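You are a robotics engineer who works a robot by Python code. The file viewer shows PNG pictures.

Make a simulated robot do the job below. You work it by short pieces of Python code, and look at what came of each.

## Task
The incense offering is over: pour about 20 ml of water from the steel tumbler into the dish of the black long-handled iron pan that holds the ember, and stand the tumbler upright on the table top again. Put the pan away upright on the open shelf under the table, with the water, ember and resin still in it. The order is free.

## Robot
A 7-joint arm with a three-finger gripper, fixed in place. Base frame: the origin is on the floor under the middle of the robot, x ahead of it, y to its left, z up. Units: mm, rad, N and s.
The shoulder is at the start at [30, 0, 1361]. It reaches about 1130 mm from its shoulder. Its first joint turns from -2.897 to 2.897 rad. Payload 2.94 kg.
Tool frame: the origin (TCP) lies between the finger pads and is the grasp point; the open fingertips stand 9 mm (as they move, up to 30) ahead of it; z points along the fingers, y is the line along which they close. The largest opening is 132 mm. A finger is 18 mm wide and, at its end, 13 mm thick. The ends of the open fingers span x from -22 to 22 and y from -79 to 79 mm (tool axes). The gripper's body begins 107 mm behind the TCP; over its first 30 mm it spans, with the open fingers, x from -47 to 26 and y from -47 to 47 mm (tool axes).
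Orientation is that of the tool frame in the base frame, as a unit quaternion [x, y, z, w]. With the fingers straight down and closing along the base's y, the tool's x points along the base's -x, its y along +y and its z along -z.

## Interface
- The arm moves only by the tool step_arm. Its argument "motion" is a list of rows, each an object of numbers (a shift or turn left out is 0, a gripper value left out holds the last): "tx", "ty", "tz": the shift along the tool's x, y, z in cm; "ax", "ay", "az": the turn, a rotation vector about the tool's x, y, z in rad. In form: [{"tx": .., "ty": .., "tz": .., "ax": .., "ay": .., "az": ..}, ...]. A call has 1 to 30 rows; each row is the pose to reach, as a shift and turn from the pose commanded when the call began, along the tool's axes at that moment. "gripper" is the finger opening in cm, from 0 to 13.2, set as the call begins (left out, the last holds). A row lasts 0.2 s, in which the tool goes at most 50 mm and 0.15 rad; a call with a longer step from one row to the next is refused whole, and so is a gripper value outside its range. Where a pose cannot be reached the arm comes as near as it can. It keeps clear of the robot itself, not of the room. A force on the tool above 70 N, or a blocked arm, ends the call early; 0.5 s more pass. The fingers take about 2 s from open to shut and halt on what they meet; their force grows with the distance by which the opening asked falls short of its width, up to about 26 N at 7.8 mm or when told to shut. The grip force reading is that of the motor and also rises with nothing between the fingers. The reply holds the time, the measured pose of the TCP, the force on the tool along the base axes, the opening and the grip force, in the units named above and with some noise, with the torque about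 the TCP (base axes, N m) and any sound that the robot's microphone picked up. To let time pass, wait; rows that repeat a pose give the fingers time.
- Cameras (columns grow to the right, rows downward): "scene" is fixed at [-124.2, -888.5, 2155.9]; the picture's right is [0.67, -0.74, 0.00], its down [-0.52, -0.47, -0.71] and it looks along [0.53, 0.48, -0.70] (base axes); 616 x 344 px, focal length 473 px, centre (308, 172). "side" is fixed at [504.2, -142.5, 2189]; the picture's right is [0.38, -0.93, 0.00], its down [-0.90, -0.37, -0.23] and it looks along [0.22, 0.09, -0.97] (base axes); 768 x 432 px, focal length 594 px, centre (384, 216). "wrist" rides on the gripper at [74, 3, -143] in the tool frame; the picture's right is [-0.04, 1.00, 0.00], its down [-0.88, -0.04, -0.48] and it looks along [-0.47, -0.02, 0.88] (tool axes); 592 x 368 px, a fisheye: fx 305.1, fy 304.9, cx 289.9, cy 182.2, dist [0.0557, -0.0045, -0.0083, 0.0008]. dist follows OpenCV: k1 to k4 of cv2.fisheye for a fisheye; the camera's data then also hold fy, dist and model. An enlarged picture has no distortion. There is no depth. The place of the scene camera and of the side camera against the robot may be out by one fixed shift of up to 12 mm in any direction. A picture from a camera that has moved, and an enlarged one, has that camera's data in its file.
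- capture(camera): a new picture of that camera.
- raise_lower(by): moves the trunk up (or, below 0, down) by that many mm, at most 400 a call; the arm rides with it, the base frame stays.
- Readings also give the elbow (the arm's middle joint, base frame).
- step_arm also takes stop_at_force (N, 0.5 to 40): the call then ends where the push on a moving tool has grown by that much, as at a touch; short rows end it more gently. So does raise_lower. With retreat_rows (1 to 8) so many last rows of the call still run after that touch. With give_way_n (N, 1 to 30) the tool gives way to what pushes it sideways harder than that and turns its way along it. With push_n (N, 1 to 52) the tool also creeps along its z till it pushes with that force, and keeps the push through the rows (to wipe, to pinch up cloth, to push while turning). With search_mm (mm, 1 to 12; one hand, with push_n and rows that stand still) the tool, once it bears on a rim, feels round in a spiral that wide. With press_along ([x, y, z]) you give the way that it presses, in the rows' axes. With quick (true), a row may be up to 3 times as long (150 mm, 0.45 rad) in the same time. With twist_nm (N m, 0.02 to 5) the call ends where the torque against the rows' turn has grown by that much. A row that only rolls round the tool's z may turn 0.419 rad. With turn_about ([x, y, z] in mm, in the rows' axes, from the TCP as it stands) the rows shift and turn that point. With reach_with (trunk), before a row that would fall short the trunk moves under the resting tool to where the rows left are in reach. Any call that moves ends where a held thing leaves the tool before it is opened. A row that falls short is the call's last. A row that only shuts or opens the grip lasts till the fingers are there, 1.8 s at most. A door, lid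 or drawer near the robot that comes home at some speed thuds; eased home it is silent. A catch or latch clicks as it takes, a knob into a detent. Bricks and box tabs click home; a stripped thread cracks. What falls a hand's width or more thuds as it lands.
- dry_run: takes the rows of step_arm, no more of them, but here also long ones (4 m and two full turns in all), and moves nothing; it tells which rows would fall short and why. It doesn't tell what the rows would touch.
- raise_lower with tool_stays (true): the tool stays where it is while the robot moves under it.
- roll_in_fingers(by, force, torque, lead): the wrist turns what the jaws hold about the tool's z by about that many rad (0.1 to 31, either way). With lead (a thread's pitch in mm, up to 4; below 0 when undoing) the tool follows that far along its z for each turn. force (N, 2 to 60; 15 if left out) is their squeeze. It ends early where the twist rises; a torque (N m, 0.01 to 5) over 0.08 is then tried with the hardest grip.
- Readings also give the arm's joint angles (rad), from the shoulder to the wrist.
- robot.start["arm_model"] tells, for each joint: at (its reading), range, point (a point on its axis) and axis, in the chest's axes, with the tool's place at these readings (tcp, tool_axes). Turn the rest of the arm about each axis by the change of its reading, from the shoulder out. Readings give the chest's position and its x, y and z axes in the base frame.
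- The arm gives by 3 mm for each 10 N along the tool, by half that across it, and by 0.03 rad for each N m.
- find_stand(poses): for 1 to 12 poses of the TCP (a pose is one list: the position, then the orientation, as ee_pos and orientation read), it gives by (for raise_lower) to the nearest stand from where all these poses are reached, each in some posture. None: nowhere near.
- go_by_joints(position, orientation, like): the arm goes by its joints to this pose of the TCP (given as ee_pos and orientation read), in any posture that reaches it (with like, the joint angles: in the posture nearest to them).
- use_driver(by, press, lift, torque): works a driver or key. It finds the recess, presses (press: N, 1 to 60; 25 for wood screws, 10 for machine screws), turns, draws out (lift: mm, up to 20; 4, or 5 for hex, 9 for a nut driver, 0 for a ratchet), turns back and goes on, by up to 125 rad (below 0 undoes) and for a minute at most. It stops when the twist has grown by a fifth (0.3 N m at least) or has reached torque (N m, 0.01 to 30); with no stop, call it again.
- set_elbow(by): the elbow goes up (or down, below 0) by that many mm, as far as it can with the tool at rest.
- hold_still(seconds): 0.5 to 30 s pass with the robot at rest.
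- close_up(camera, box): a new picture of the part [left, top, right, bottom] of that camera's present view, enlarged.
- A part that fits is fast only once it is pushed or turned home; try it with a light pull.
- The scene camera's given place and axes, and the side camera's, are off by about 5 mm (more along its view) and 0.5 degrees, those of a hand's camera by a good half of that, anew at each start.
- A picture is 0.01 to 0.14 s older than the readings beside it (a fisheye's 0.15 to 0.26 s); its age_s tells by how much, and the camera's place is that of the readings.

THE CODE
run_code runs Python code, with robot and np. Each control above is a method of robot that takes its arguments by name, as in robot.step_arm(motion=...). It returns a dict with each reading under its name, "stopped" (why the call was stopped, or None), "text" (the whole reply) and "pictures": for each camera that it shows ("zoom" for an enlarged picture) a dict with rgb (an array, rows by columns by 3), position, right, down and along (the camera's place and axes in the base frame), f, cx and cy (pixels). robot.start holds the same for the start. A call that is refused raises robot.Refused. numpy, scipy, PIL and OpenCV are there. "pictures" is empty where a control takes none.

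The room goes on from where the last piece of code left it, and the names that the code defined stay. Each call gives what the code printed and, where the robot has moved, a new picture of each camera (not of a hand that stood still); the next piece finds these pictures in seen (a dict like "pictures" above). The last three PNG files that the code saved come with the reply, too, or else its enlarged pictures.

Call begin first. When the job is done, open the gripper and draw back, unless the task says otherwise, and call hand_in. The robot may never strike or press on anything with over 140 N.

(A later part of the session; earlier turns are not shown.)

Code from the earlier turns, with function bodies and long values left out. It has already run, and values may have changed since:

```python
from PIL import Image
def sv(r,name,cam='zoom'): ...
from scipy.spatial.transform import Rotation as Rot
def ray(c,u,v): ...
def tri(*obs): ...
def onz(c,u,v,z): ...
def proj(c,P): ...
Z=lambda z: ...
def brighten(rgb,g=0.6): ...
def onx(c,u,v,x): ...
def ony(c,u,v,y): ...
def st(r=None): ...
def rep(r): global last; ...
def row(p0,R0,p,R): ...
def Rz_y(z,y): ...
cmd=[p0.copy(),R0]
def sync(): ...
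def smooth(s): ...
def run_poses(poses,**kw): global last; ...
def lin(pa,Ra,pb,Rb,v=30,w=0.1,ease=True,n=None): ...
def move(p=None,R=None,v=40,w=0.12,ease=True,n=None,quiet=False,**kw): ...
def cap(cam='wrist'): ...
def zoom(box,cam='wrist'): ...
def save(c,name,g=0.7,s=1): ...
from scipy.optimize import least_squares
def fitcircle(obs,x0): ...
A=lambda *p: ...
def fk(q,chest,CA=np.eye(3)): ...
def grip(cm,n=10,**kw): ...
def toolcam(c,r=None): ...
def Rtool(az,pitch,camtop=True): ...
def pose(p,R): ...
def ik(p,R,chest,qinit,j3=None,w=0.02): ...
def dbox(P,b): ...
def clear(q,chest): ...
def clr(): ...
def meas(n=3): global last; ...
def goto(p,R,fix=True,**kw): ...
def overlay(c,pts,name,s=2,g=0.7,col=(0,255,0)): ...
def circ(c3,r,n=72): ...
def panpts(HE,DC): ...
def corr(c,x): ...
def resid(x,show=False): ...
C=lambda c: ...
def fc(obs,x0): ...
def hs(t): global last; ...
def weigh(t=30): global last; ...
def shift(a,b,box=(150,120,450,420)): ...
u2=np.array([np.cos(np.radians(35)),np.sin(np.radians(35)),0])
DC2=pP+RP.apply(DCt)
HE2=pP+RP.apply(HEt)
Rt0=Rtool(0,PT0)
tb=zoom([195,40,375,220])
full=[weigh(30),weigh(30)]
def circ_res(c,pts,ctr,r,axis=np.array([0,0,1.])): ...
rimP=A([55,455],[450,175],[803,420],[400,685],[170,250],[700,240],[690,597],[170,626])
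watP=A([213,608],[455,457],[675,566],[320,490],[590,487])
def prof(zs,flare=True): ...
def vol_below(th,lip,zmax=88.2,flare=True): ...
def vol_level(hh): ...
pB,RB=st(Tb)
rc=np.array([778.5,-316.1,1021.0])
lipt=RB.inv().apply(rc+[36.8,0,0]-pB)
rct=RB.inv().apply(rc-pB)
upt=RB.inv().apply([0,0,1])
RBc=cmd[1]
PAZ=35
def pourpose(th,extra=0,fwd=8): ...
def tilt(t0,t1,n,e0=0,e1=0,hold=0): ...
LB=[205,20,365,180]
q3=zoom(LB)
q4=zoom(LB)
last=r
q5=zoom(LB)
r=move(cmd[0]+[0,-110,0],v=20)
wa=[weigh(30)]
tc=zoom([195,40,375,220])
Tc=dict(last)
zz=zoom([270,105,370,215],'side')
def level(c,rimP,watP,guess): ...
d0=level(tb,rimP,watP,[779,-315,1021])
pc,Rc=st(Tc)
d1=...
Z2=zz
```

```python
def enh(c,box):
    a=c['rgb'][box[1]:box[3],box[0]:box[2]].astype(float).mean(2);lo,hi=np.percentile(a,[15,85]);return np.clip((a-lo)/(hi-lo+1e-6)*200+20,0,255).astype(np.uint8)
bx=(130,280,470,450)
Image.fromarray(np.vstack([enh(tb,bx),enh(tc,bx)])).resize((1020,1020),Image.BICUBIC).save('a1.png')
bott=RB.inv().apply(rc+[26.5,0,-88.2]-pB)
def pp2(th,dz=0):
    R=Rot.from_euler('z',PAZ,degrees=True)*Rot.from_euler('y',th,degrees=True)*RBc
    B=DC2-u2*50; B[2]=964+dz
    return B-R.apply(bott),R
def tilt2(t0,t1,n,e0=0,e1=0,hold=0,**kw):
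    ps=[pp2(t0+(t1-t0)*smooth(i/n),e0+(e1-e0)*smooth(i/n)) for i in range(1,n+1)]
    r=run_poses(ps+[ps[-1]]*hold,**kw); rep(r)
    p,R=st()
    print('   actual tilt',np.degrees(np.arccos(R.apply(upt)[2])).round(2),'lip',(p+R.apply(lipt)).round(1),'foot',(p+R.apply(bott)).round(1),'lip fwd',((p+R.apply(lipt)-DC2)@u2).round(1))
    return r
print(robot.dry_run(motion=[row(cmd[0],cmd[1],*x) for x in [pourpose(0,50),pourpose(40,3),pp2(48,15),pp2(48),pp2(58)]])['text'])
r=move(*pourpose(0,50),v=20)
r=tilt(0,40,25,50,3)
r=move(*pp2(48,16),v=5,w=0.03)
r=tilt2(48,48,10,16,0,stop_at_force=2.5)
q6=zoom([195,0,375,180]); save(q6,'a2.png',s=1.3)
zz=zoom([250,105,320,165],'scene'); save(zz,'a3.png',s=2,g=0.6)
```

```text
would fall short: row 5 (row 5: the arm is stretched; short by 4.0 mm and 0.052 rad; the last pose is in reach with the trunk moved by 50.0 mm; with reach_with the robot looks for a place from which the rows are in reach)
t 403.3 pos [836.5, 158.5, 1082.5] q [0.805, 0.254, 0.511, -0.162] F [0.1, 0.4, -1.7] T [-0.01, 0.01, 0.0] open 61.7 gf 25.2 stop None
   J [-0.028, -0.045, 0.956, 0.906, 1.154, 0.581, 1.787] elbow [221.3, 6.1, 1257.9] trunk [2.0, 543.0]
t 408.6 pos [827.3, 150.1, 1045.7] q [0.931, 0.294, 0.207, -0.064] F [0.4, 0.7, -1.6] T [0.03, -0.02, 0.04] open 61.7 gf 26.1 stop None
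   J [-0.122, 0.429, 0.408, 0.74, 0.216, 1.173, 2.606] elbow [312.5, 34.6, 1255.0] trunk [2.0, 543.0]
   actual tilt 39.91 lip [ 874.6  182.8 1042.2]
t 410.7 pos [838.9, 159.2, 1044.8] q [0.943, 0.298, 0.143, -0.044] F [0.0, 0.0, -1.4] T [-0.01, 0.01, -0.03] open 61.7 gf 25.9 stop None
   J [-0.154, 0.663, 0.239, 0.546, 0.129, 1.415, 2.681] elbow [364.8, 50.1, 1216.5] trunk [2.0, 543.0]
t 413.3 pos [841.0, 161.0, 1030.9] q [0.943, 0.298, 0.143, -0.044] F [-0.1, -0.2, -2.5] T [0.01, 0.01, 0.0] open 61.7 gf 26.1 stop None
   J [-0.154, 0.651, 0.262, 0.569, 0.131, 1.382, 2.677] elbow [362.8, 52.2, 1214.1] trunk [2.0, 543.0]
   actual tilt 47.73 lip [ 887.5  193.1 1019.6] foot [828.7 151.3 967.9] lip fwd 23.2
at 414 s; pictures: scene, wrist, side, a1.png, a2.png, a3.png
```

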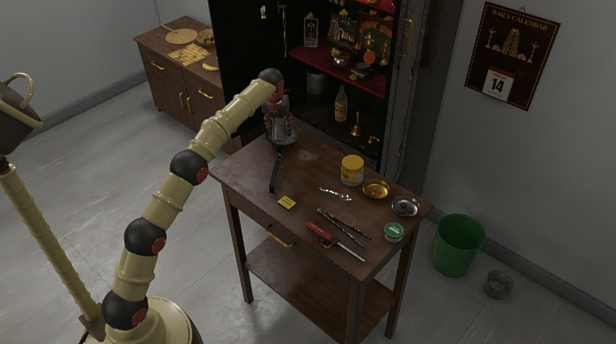

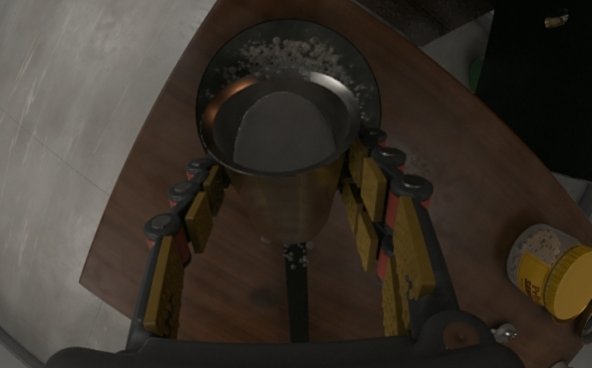

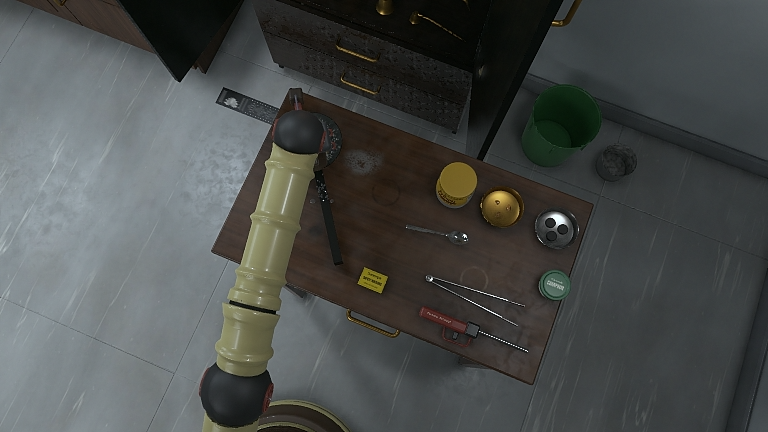

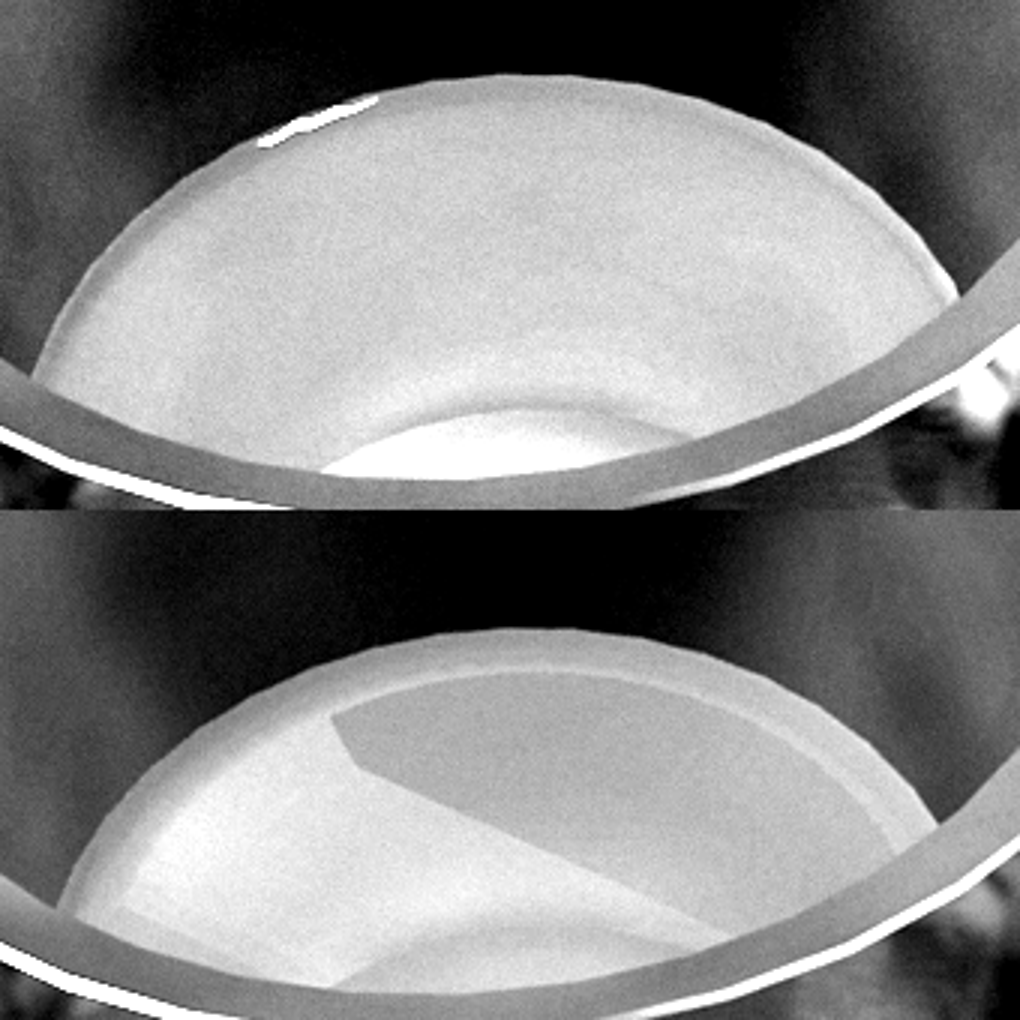

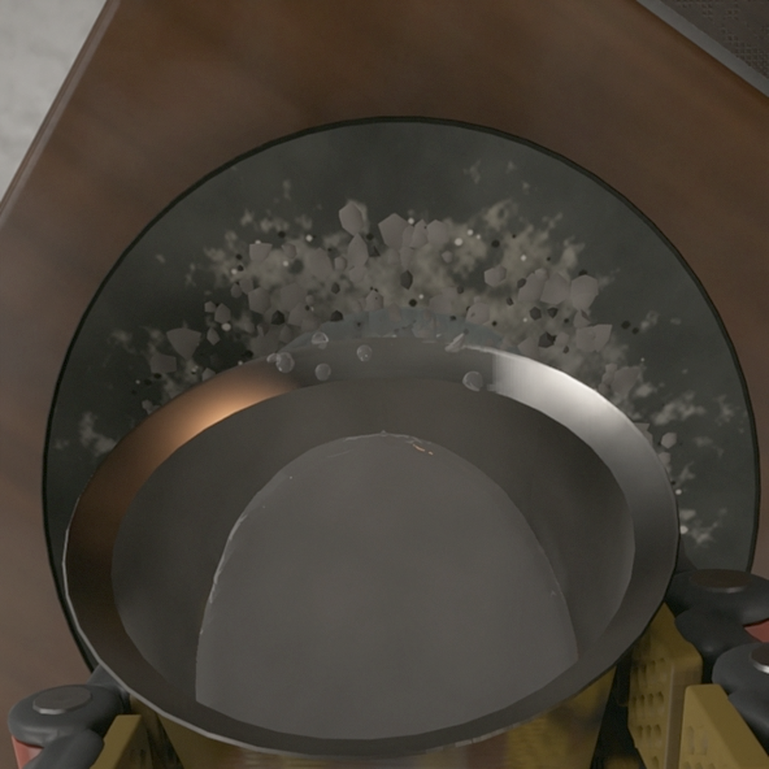

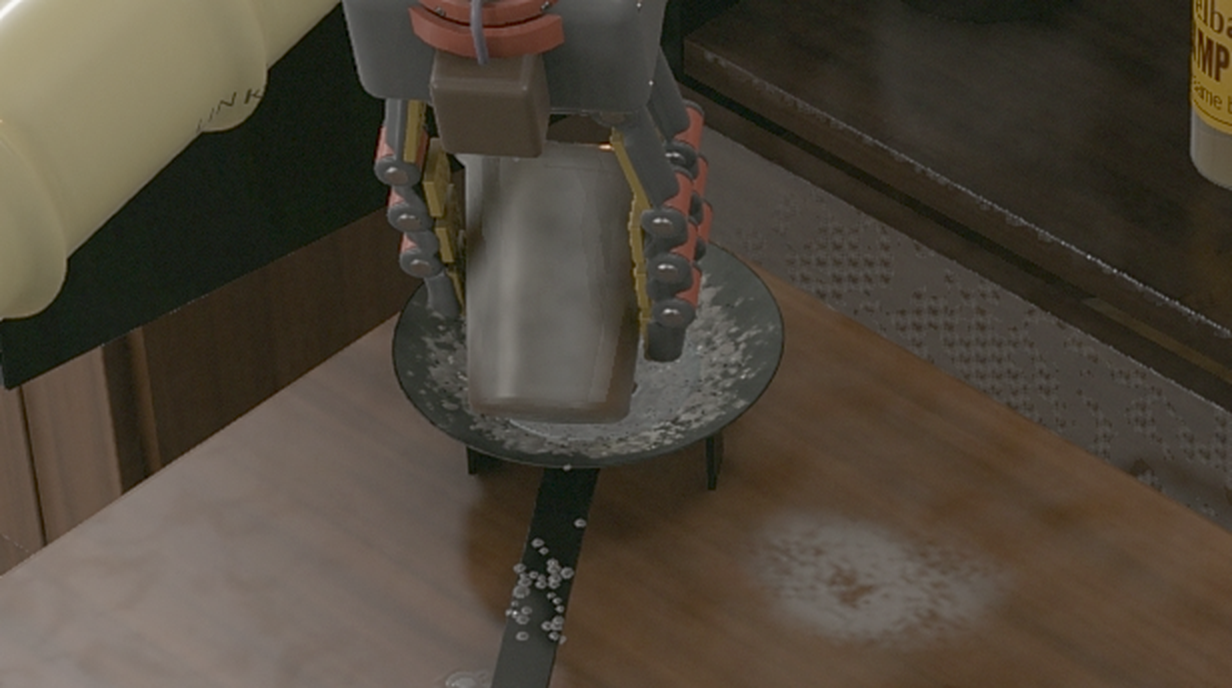

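```python
r=robot.raise_lower(by=90); rep(r); sync()
pm,Rm=meas(2); cmd[0],cmd[1]=pm,Rm
print(robot.dry_run(motion=[row(cmd[0],cmd[1],*x) for x in [pp2(48,15),pp2(48),pp2(56),pp2(59)]])['text'])
r=move(*pp2(48,14),v=10)
r=tilt2(48,48,8,14,-1,stop_at_force=2.5)
r=tilt2(48,52,7,-1,-1,hold=2)
q7=zoom([195,0,375,180]); save(q7,'a1.png',s=1.3); print(r['mean force'] if 'mean force' in r else '')
```

```text
t 415.9 pos [840.5, 159.3, 1121.1] q [0.943, 0.298, 0.143, -0.044] F [-0.8, -0.1, -1.6] T [-0.01, -0.02, -0.01] open 61.7 gf 26.1 stop None
   J [-0.154, 0.651, 0.257, 0.574, 0.131, 1.386, 2.677] elbow [362.1, 53.9, 1304.9] trunk [-88.0, 452.0]
every row is in reach
t 421.1 pos [841.3, 157.6, 1038.8] q [0.944, 0.297, 0.141, -0.042] F [0.3, -0.7, -1.7] T [0.01, 0.01, -0.02] open 61.7 gf 26.7 stop None
   J [-0.148, 0.585, 0.382, 0.7, 0.138, 1.204, 2.648] elbow [358.3, 47.8, 1298.8] trunk [-88.0, 452.0]
t 423.6 pos [839.2, 158.8, 1023.5] q [0.944, 0.297, 0.141, -0.042] F [0.0, 0.1, -1.5] T [-0.01, 0.03, -0.02] open 61.7 gf 25.6 stop None
   J [-0.15, 0.579, 0.401, 0.719, 0.14, 1.171, 2.644] elbow [357.2, 54.1, 1297.2] trunk [-88.0, 452.0]
   actual tilt 48.03 lip [ 885.8  190.8 1011.9] foot [826.7 148.8 960.6] lip fwd 20.4
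t 425.8 pos [842.9, 161.2, 1023.7] q [0.948, 0.299, 0.108, -0.034] F [0.3, 0.6, -0.8] T [-0.01, 0.0, -0.01] open 61.7 gf 25.1 stop None
   J [-0.162, 0.674, 0.33, 0.641, 0.105, 1.286, 2.674] elbow [379.2, 55.3, 1277.9] trunk [-88.0, 452.0]
   actual tilt 51.94 lip [ 888.6  192.8 1008.3] foot [826.7 149.  962. ] lip fwd 23.9
[-0.24, -0.16, -1.32]
at 426 s; pictures: scene, wrist, side, a1.png
```

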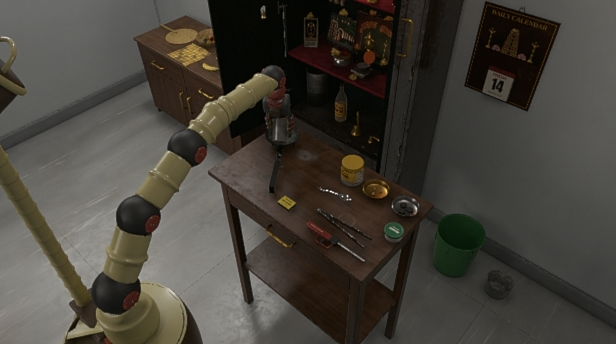

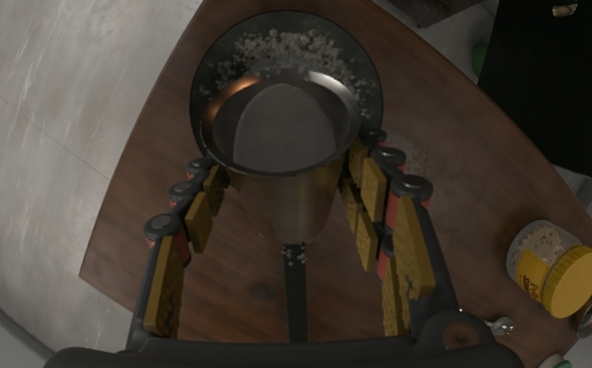

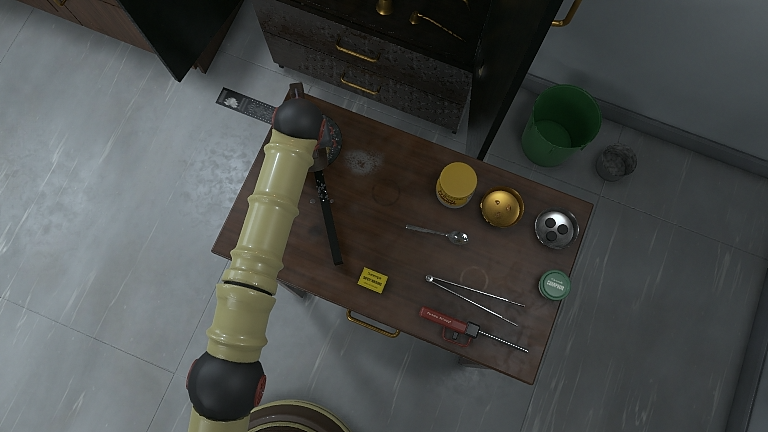

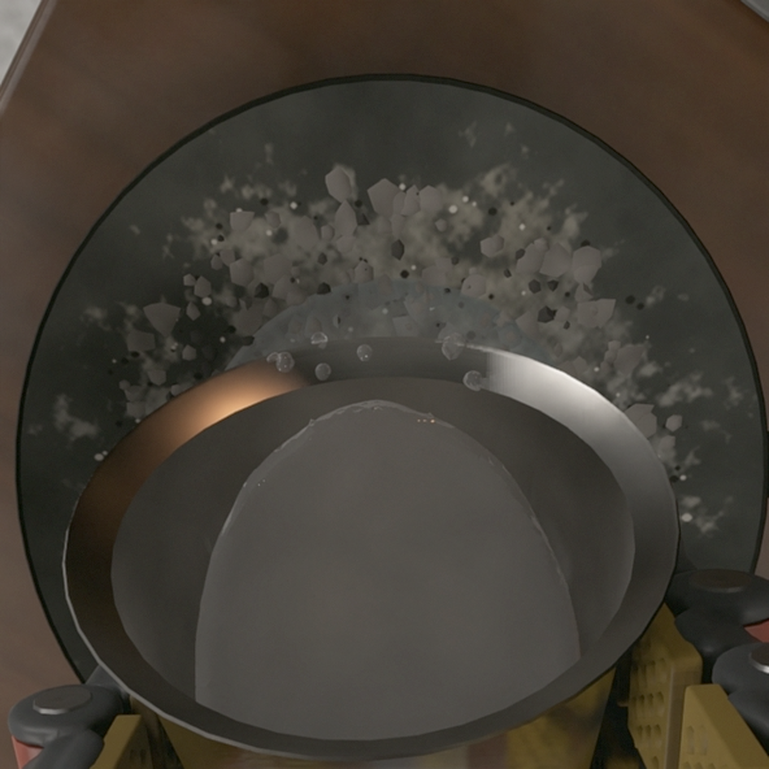

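```python
r=tilt2(52,55.8,5,-1,0)
q8=zoom([195,0,375,180]); save(q8,'a1.png',s=1.3)
r=robot.hold_still(seconds=3.5); last=r; print(r['mean force'],np.degrees(np.arccos(st()[1].apply(upt)[2])))
q9=zoom([195,0,375,180]); save(q9,'a2.png',s=1.3)
zz=zoom([245,115,315,185],'scene'); save(zz,'a3.png',s=2,g=0.6)
```

```text
t 427.6 pos [848.3, 163.2, 1023.9] q [0.951, 0.299, 0.075, -0.026] F [0.9, 0.5, -1.4] T [0.0, -0.01, -0.01] open 61.7 gf 25.8 stop None
   J [-0.173, 0.794, 0.243, 0.543, 0.072, 1.412, 2.698] elbow [393.4, 63.9, 1256.6] trunk [-88.0, 452.0]
   actual tilt 55.83 lip [ 893.   194.1 1004.7] foot [828.6 148.8 963.7] lip fwd 28.3
[-0.05, -0.03, -1.53] 55.831567835175136
at 433 s; pictures: scene, wrist, side, a1.png, a2.png, a3.png
```

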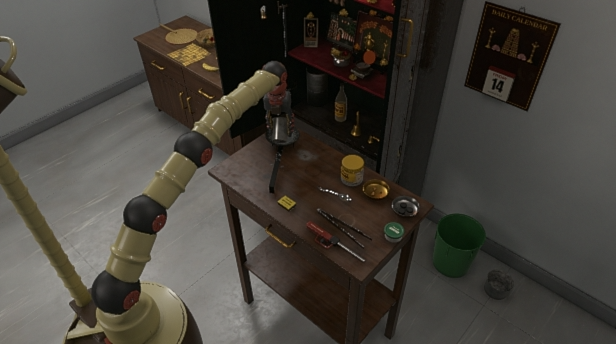

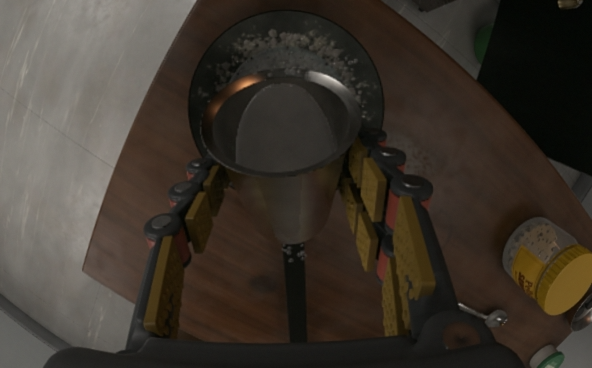

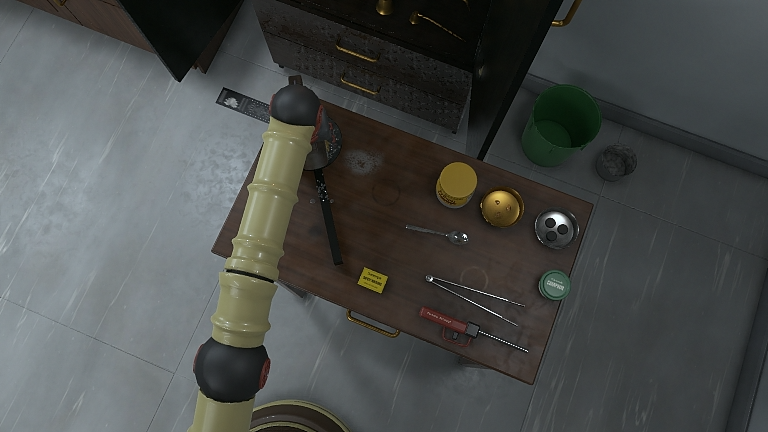

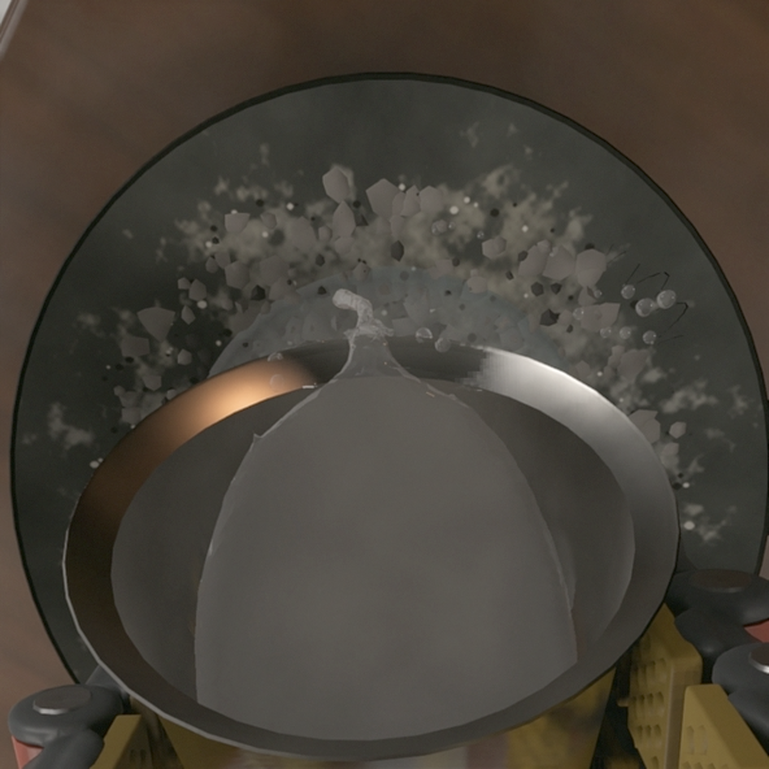

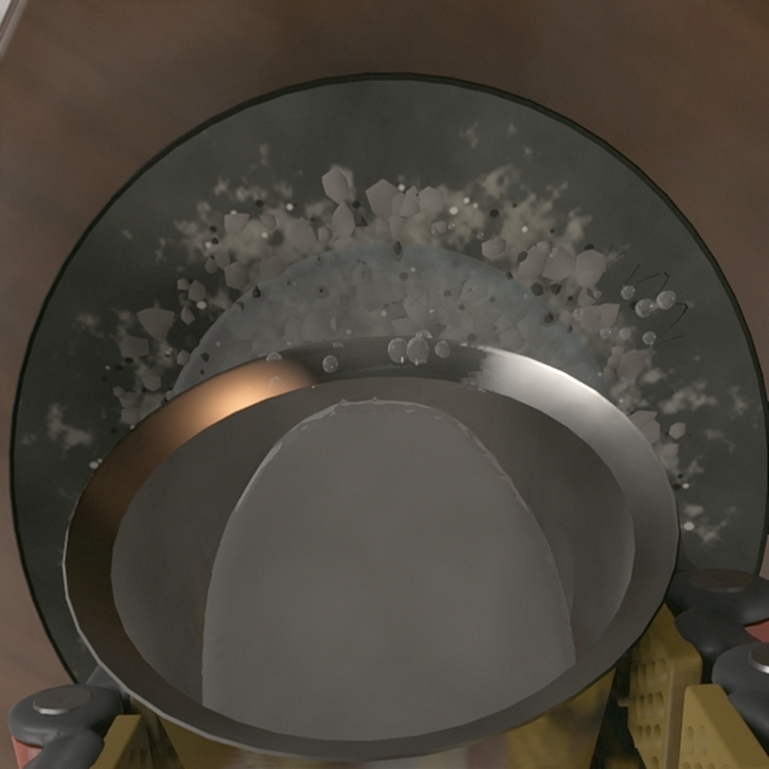

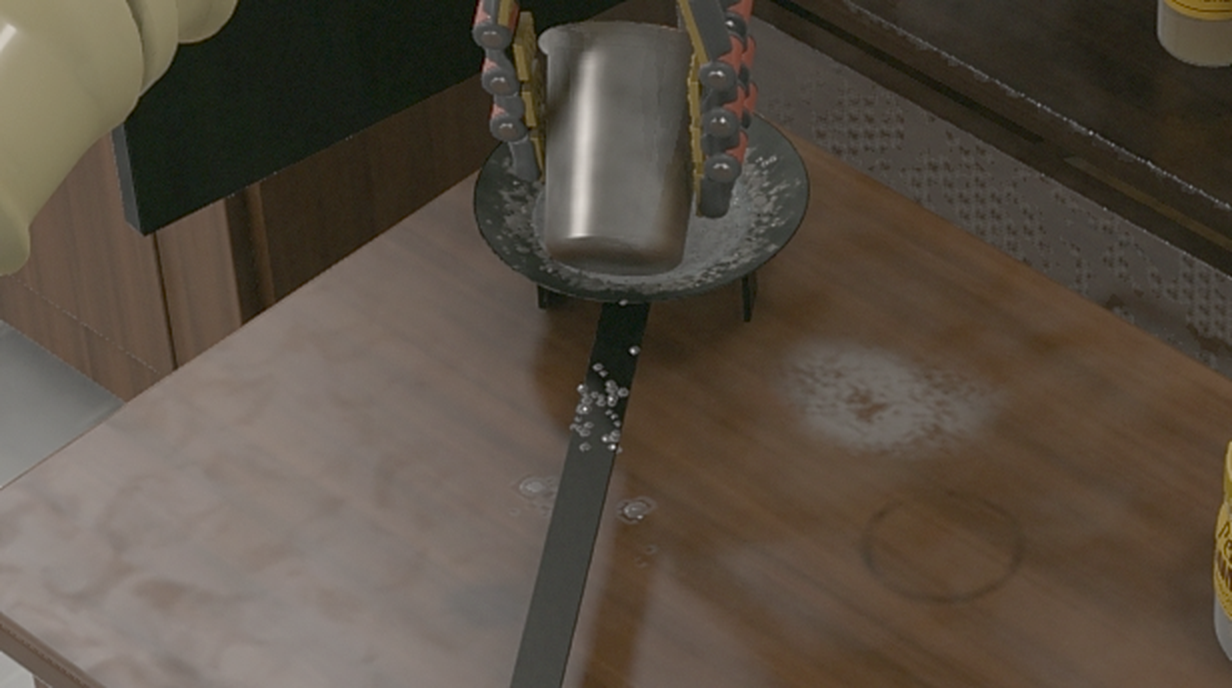

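```python
r=tilt2(55.8,47.9,7,0,14,hold=4)
q10=zoom(LB); save(q10,'a1.png',s=1.3)
r=move(*pourpose(40,8),v=6,w=0.03)
r=tilt(40,0,20,8,50)
r=move(cmd[0]+[-10,-130,0],v=20)
wb=[weigh(30),weigh(30),weigh(30)]
td=zoom([195,40,375,220]); save(td,'a2.png',s=1.5); Td=dict(last)
Z3=zoom([270,105,370,215],'side'); save(Z3,'a3.png',s=1.8,g=0.6)
```

```text
t 435.1 pos [838.8, 158.2, 1040.0] q [0.944, 0.298, 0.138, -0.044] F [0.3, -0.5, -1.9] T [0.01, -0.01, 0.02] open 61.7 gf 26.4 stop None
   J [-0.15, 0.588, 0.375, 0.703, 0.138, 1.21, 2.648] elbow [358.6, 47.3, 1299.6] trunk [-88.0, 452.0]
   actual tilt 48.29 lip [ 885.2  190.3 1028.1] foot [825.9 148.3 977.1] lip fwd 19.7
t 437.3 pos [828.3, 149.5, 1046.8] q [0.932, 0.294, 0.202, -0.065] F [-0.9, -0.6, -1.7] T [0.0, -0.02, -0.03] open 61.7 gf 26.1 stop None
   J [-0.119, 0.412, 0.492, 0.852, 0.239, 1.012, 2.559] elbow [318.3, 33.6, 1330.4] trunk [-88.0, 452.0]
t 441.8 pos [837.0, 154.9, 1078.7] q [0.806, 0.256, 0.508, -0.162] F [-0.2, -0.6, -1.9] T [-0.02, 0.01, 0.01] open 61.7 gf 26.0 stop None
   J [-0.023, -0.033, 1.051, 0.93, 1.342, 0.546, 1.559] elbow [232.8, 8.0, 1313.4] trunk [-88.0, 452.0]
   actual tilt 0.51 lip [ 875.3  181.5 1112.5]
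t 445.0 pos [827.1, 26.6, 1080.7] q [0.806, 0.256, 0.509, -0.163] F [-0.2, -0.1, -1.4] T [-0.02, 0.04, 0.01] open 61.7 gf 25.4 stop None
   J [0.192, -0.024, 1.035, 0.941, 1.326, 0.738, 1.477] elbow [228.4, -39.0, 1314.9] trunk [-71.0, 469.0]
weigh 30 [-0.05, -0.03, -1.43] T [-0.02, 0.02, 0.02] pos [827.0, 27.1, 1080.5] t 475.0
weigh 30 [-0.02, -0.02, -1.46] T [0.03, 0.01, 0.01] pos [827.0, 27.1, 1080.5] t 505.0
weigh 30 [0.0, 0.03, -1.43] T [-0.02, 0.01, 0.03] pos [827.0, 27.1, 1080.5] t 535.0
at 535 s; pictures: scene, wrist, side, a1.png, a2.png, a3.png
```

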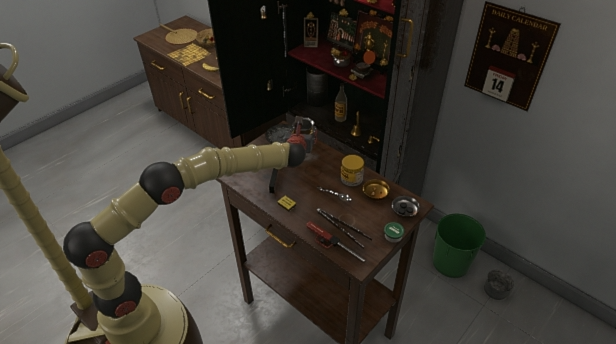

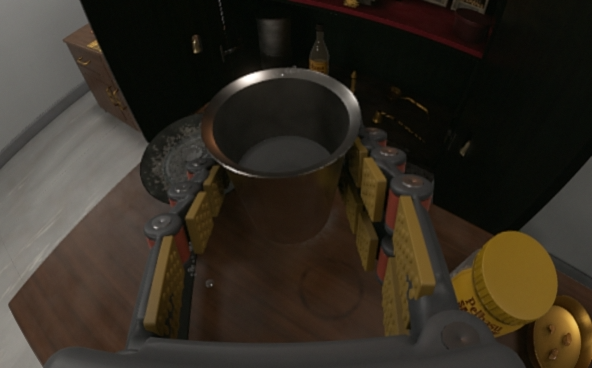

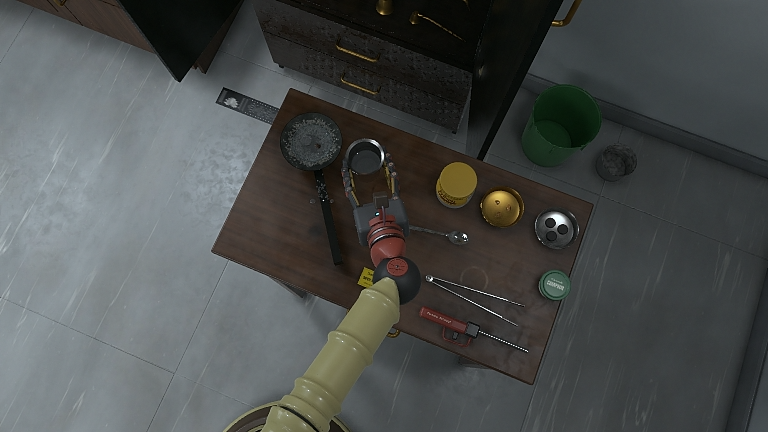

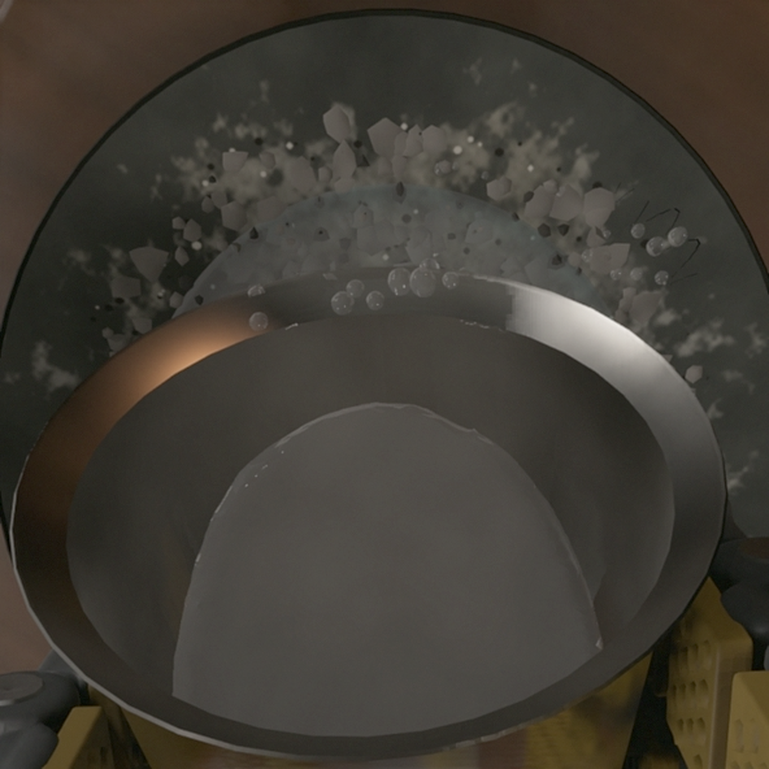

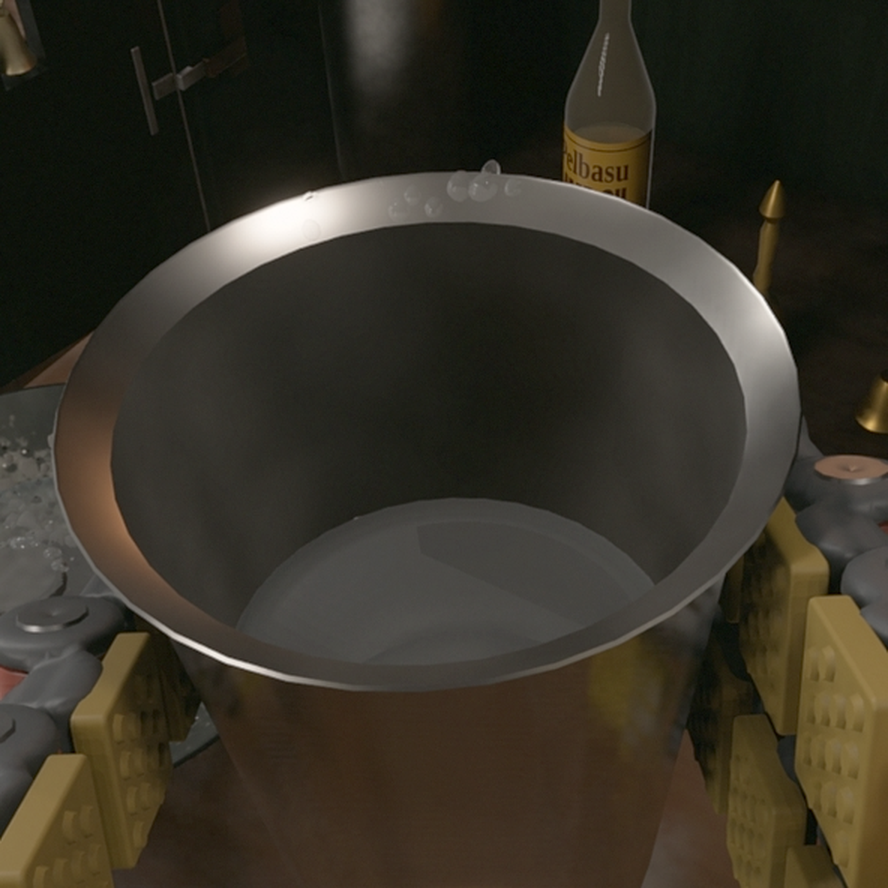

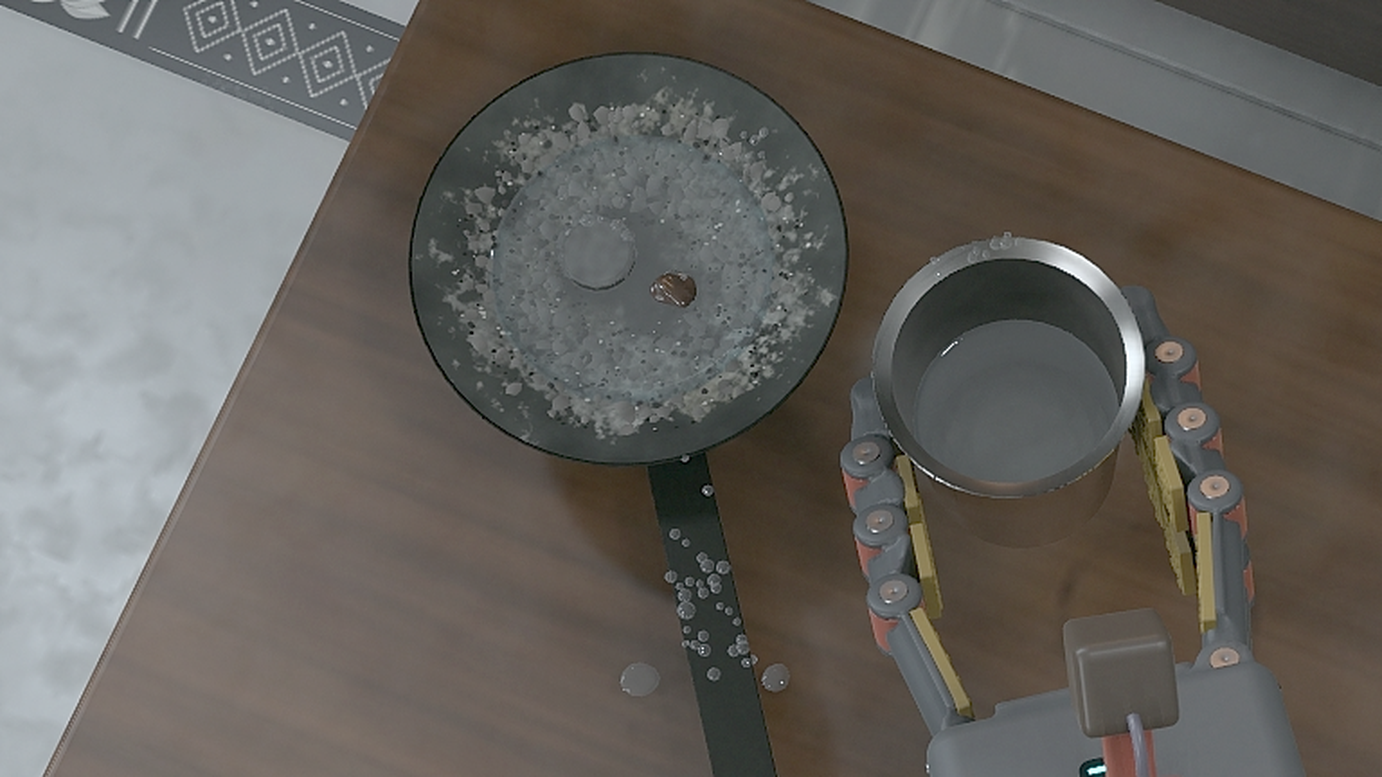

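```python
pd_,Rd=st(Td)
d2=level(td,A([54,455],[450,172],[801,420],[400,691],[170,248],[700,242],[690,601],[170,631]),A([236,627],[455,498],[655,583],[330,529],[580,528]),pd_+Rd.apply(rct))
print('by level',(d2-d0)*np.pi*29.05**2/1000,'by weight',(np.mean(wb)-np.mean(full))/9.81*1000)
r=move([790,-20,1088],v=20)
r=move([765,-315,1085],RBc,v=25,w=0.05)
r=goto(np.array([769,-315,985.]),RBc,v=15)
r=move([769,-315,969],v=4)
for i in range(10):
    r=move(cmd[0]+[0,0,-1.5],n=1,quiet=True); rr=robot.hold_still(seconds=0.8); last=rr
    print(rr['ee_pos'],rr['mean force'],rr['torque'])
    if rr['mean force'][2]>-0.2: break
zz=zoom([320,170,420,250],'scene'); save(zz,'a1.png',s=2)
```

```text
rim [ 833.7   30.4 1114.3] depth [44.33] [-0.75  0.12  0.85 -0.14 -0.09]
by level 19.801026857269186 by weight 24.464831804281367
t 536.4 pos [789.0, -20.9, 1086.2] q [0.805, 0.255, 0.51, -0.162] F [-0.1, -0.7, -1.4] T [0.03, 0.01, 0.0] open 61.7 gf 26.1 stop None
   J [0.281, -0.115, 1.065, 1.007, 1.321, 0.817, 1.44] elbow [203.4, -50.9, 1318.6] trunk [-71.0, 469.0]
t 541.2 pos [764.8, -316.1, 1082.8] q [0.846, -0.001, 0.534, 0.0] F [0.2, -0.1, -1.7] T [0.03, 0.02, -0.02] open 61.7 gf 26.0 stop None
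   J [0.572, -0.084, 1.007, 1.052, 1.386, 0.522, 1.515] elbow [185.3, -100.0, 1327.7] trunk [-66.0, 474.0]
t 545.4 pos [768.8, -316.0, 984.4] q [0.843, 0.0, 0.538, -0.001] F [0.4, 0.6, -2.5] T [0.01, 0.03, 0.0] open 61.7 gf 25.8 stop None
   J [0.571, -0.065, 1.223, 0.946, 1.634, 0.515, 1.236] elbow [202.7, -109.1, 1275.6] trunk [-66.0, 474.0]
t 546.8 pos [769.6, -316.1, 970.1] q [0.843, 0.0, 0.539, -0.001] F [-0.1, -0.5, -1.4] T [0.0, 0.03, 0.05] open 61.7 gf 25.6 stop None
   J [0.571, -0.059, 1.257, 0.929, 1.67, 0.517, 1.196] elbow [206.0, -113.5, 1267.5] trunk [-66.0, 474.0]
[767.8, -314.8, 967.2] [0.11, 0.14, -1.54] [0.0, 0.02, 0.02]
[767.7, -316.2, 965.2] [0.24, 0.25, -1.3] [0.0, 0.04, 0.0]
[768.2, -316.9, 965.6] [0.1, -0.09, -1.67] [0.0, 0.02, 0.01]
[767.3, -316.1, 962.7] [0.08, 0.13, -1.51] [0.02, 0.01, -0.02]
[767.8, -317.4, 962.2] [-0.01, -0.13, -1.22] [0.02, 0.04, -0.02]
[767.6, -317.1, 962.0] [0.17, -0.5, 1.46] [0.03, -0.01, -0.02]
at 555 s; pictures: scene, wrist, side, a1.png
```

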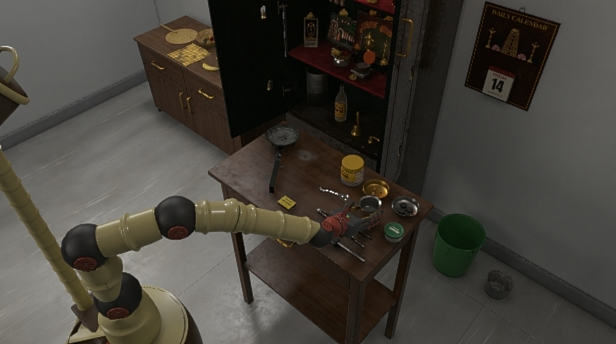

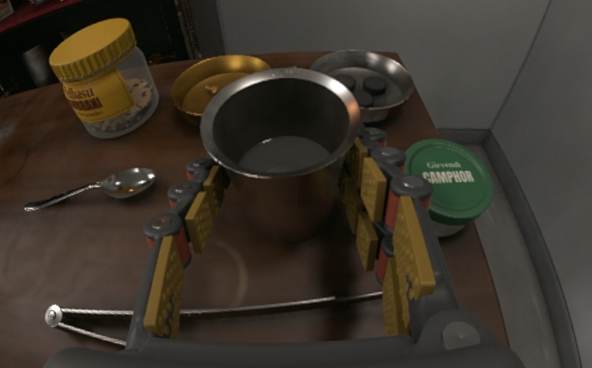

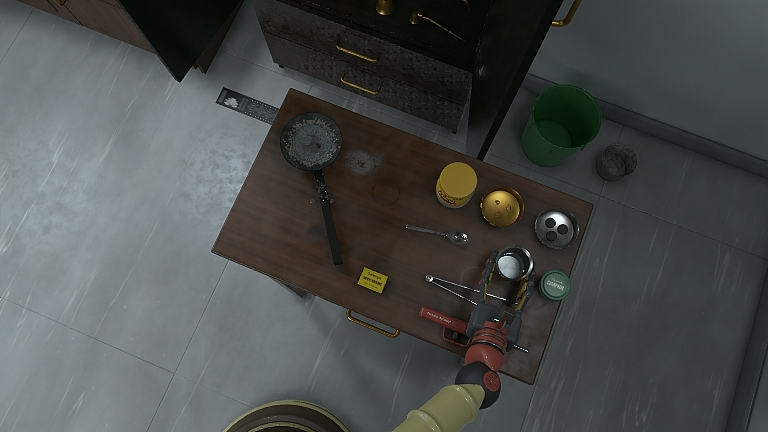

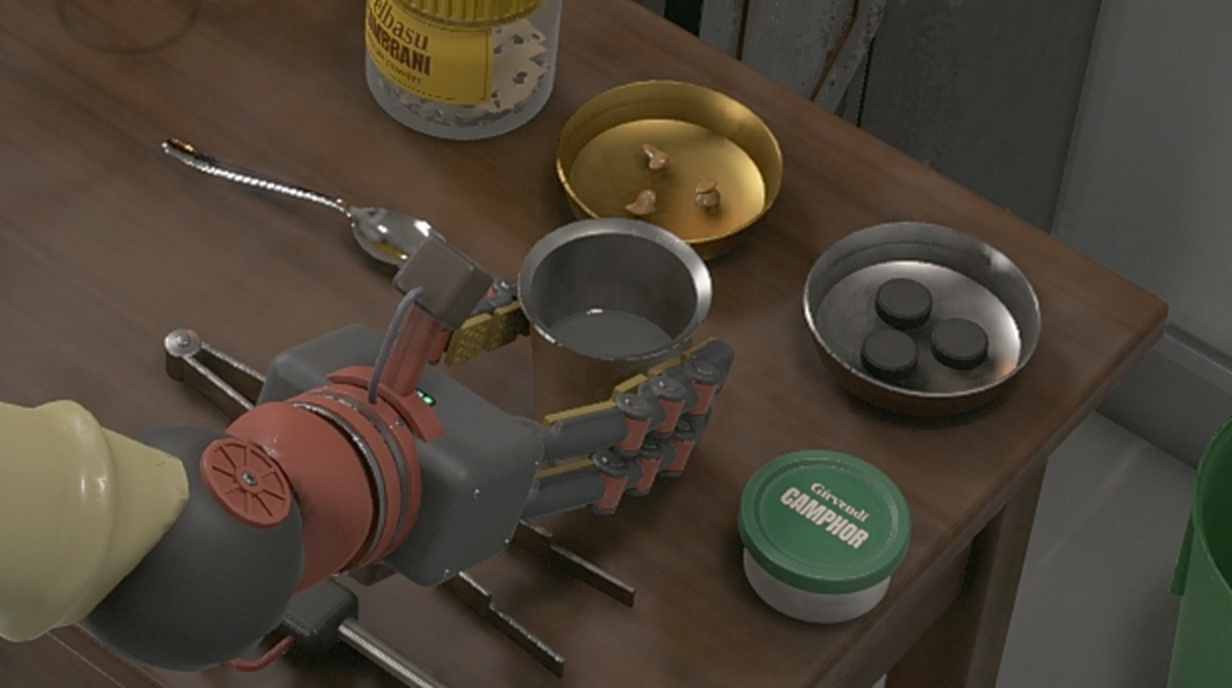

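```python
r=grip(6.8,n=4)
r=grip(8.2,n=4)
r=move(cmd[0]-Rt0.apply([0,0,85])+[0,0,8],v=12)
te=zoom([205,0,375,170]); save(te,'a1.png',s=1.3)
r=move([680,-300,1130],v=30)
r=move([730,40,1160],Rtool(35,40),gripper=4.5)
r=robot.raise_lower(by=min(0,r['trunk travel left (down, up)'][0])); rep(r); sync()
r=goto(np.array([775,112,1020.]),Rtool(35.5,40),v=20)
p4=cap(); overlay(C(p4),panpts(HE2,DC2),'a2.png')
v8=zoom([190,0,380,170]); save(v8,'a3.png',s=1.5)
```

```text
t 556.7 pos [768.7, -317.5, 960.5] q [0.842, 0.001, 0.54, 0.0] F [-0.3, 0.0, 1.1] T [0.03, -0.03, 0.03] open 67.6 gf 0.0 stop None
   J [0.571, -0.054, 1.276, 0.915, 1.693, 0.518, 1.168] elbow [209.6, -116.4, 1263.9] trunk [-66.0, 474.0]
t 558.1 pos [768.5, -317.1, 960.5] q [0.842, 0.0, 0.539, 0.0] F [0.3, -0.5, -0.2] T [0.0, 0.05, -0.02] open 81.5 gf 0.0 stop None
   J [0.571, -0.054, 1.276, 0.916, 1.693, 0.518, 1.169] elbow [206.1, -115.3, 1260.0] trunk [-66.0, 474.0]
t 560.8 pos [690.8, -317.1, 1003.2] q [0.842, 0.0, 0.54, 0.0] F [0.2, 0.0, 0.4] T [-0.02, 0.03, 0.01] open 81.5 gf 0.1 stop None
   J [0.653, -0.283, 1.283, 1.129, 1.627, 0.585, 1.196] elbow [150.5, -89.4, 1303.6] trunk [-66.0, 474.0]
t 562.5 pos [677.6, -302.4, 1131.4] q [0.842, 0.0, 0.539, 0.0] F [-1.1, -0.2, 0.5] T [-0.02, -0.02, 0.0] open 81.5 gf 0.2 stop None
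   J [0.642, -0.321, 1.004, 1.271, 1.361, 0.59, 1.518] elbow [111.2, -60.8, 1360.7] trunk [-66.0, 474.0]
t 566.3 pos [725.8, 41.0, 1161.6] q [0.863, 0.274, 0.405, -0.126] F [-0.3, -0.7, -0.7] T [0.01, -0.01, -0.03] open 44.8 gf 0.1 stop None
   J [0.148, -0.136, 0.661, 1.29, 0.833, 0.796, 1.937] elbow [146.6, -14.6, 1394.0] trunk [-66.0, 474.0]
t 567.7 pos [727.7, 40.9, 1096.9] q [0.863, 0.274, 0.406, -0.126] F [-0.6, -0.7, 0.7] T [-0.04, -0.03, 0.03] open 44.8 gf 0.0 stop None
   J [0.148, -0.138, 0.667, 1.288, 0.833, 0.796, 1.937] elbow [146.2, -16.1, 1332.8] trunk [0.0, 540.0]
t 572.0 pos [774.4, 112.6, 1019.6] q [0.861, 0.278, 0.406, -0.128] F [0.4, -0.9, 0.4] T [0.02, -0.02, 0.01] open 44.8 gf 0.0 stop None
   J [0.014, -0.019, 0.717, 1.244, 0.894, 0.623, 1.908] elbow [203.6, -1.2, 1306.1] trunk [0.0, 540.0]
at 572 s; pictures: scene, wrist, side, a1.png, a2.png, a3.png
```

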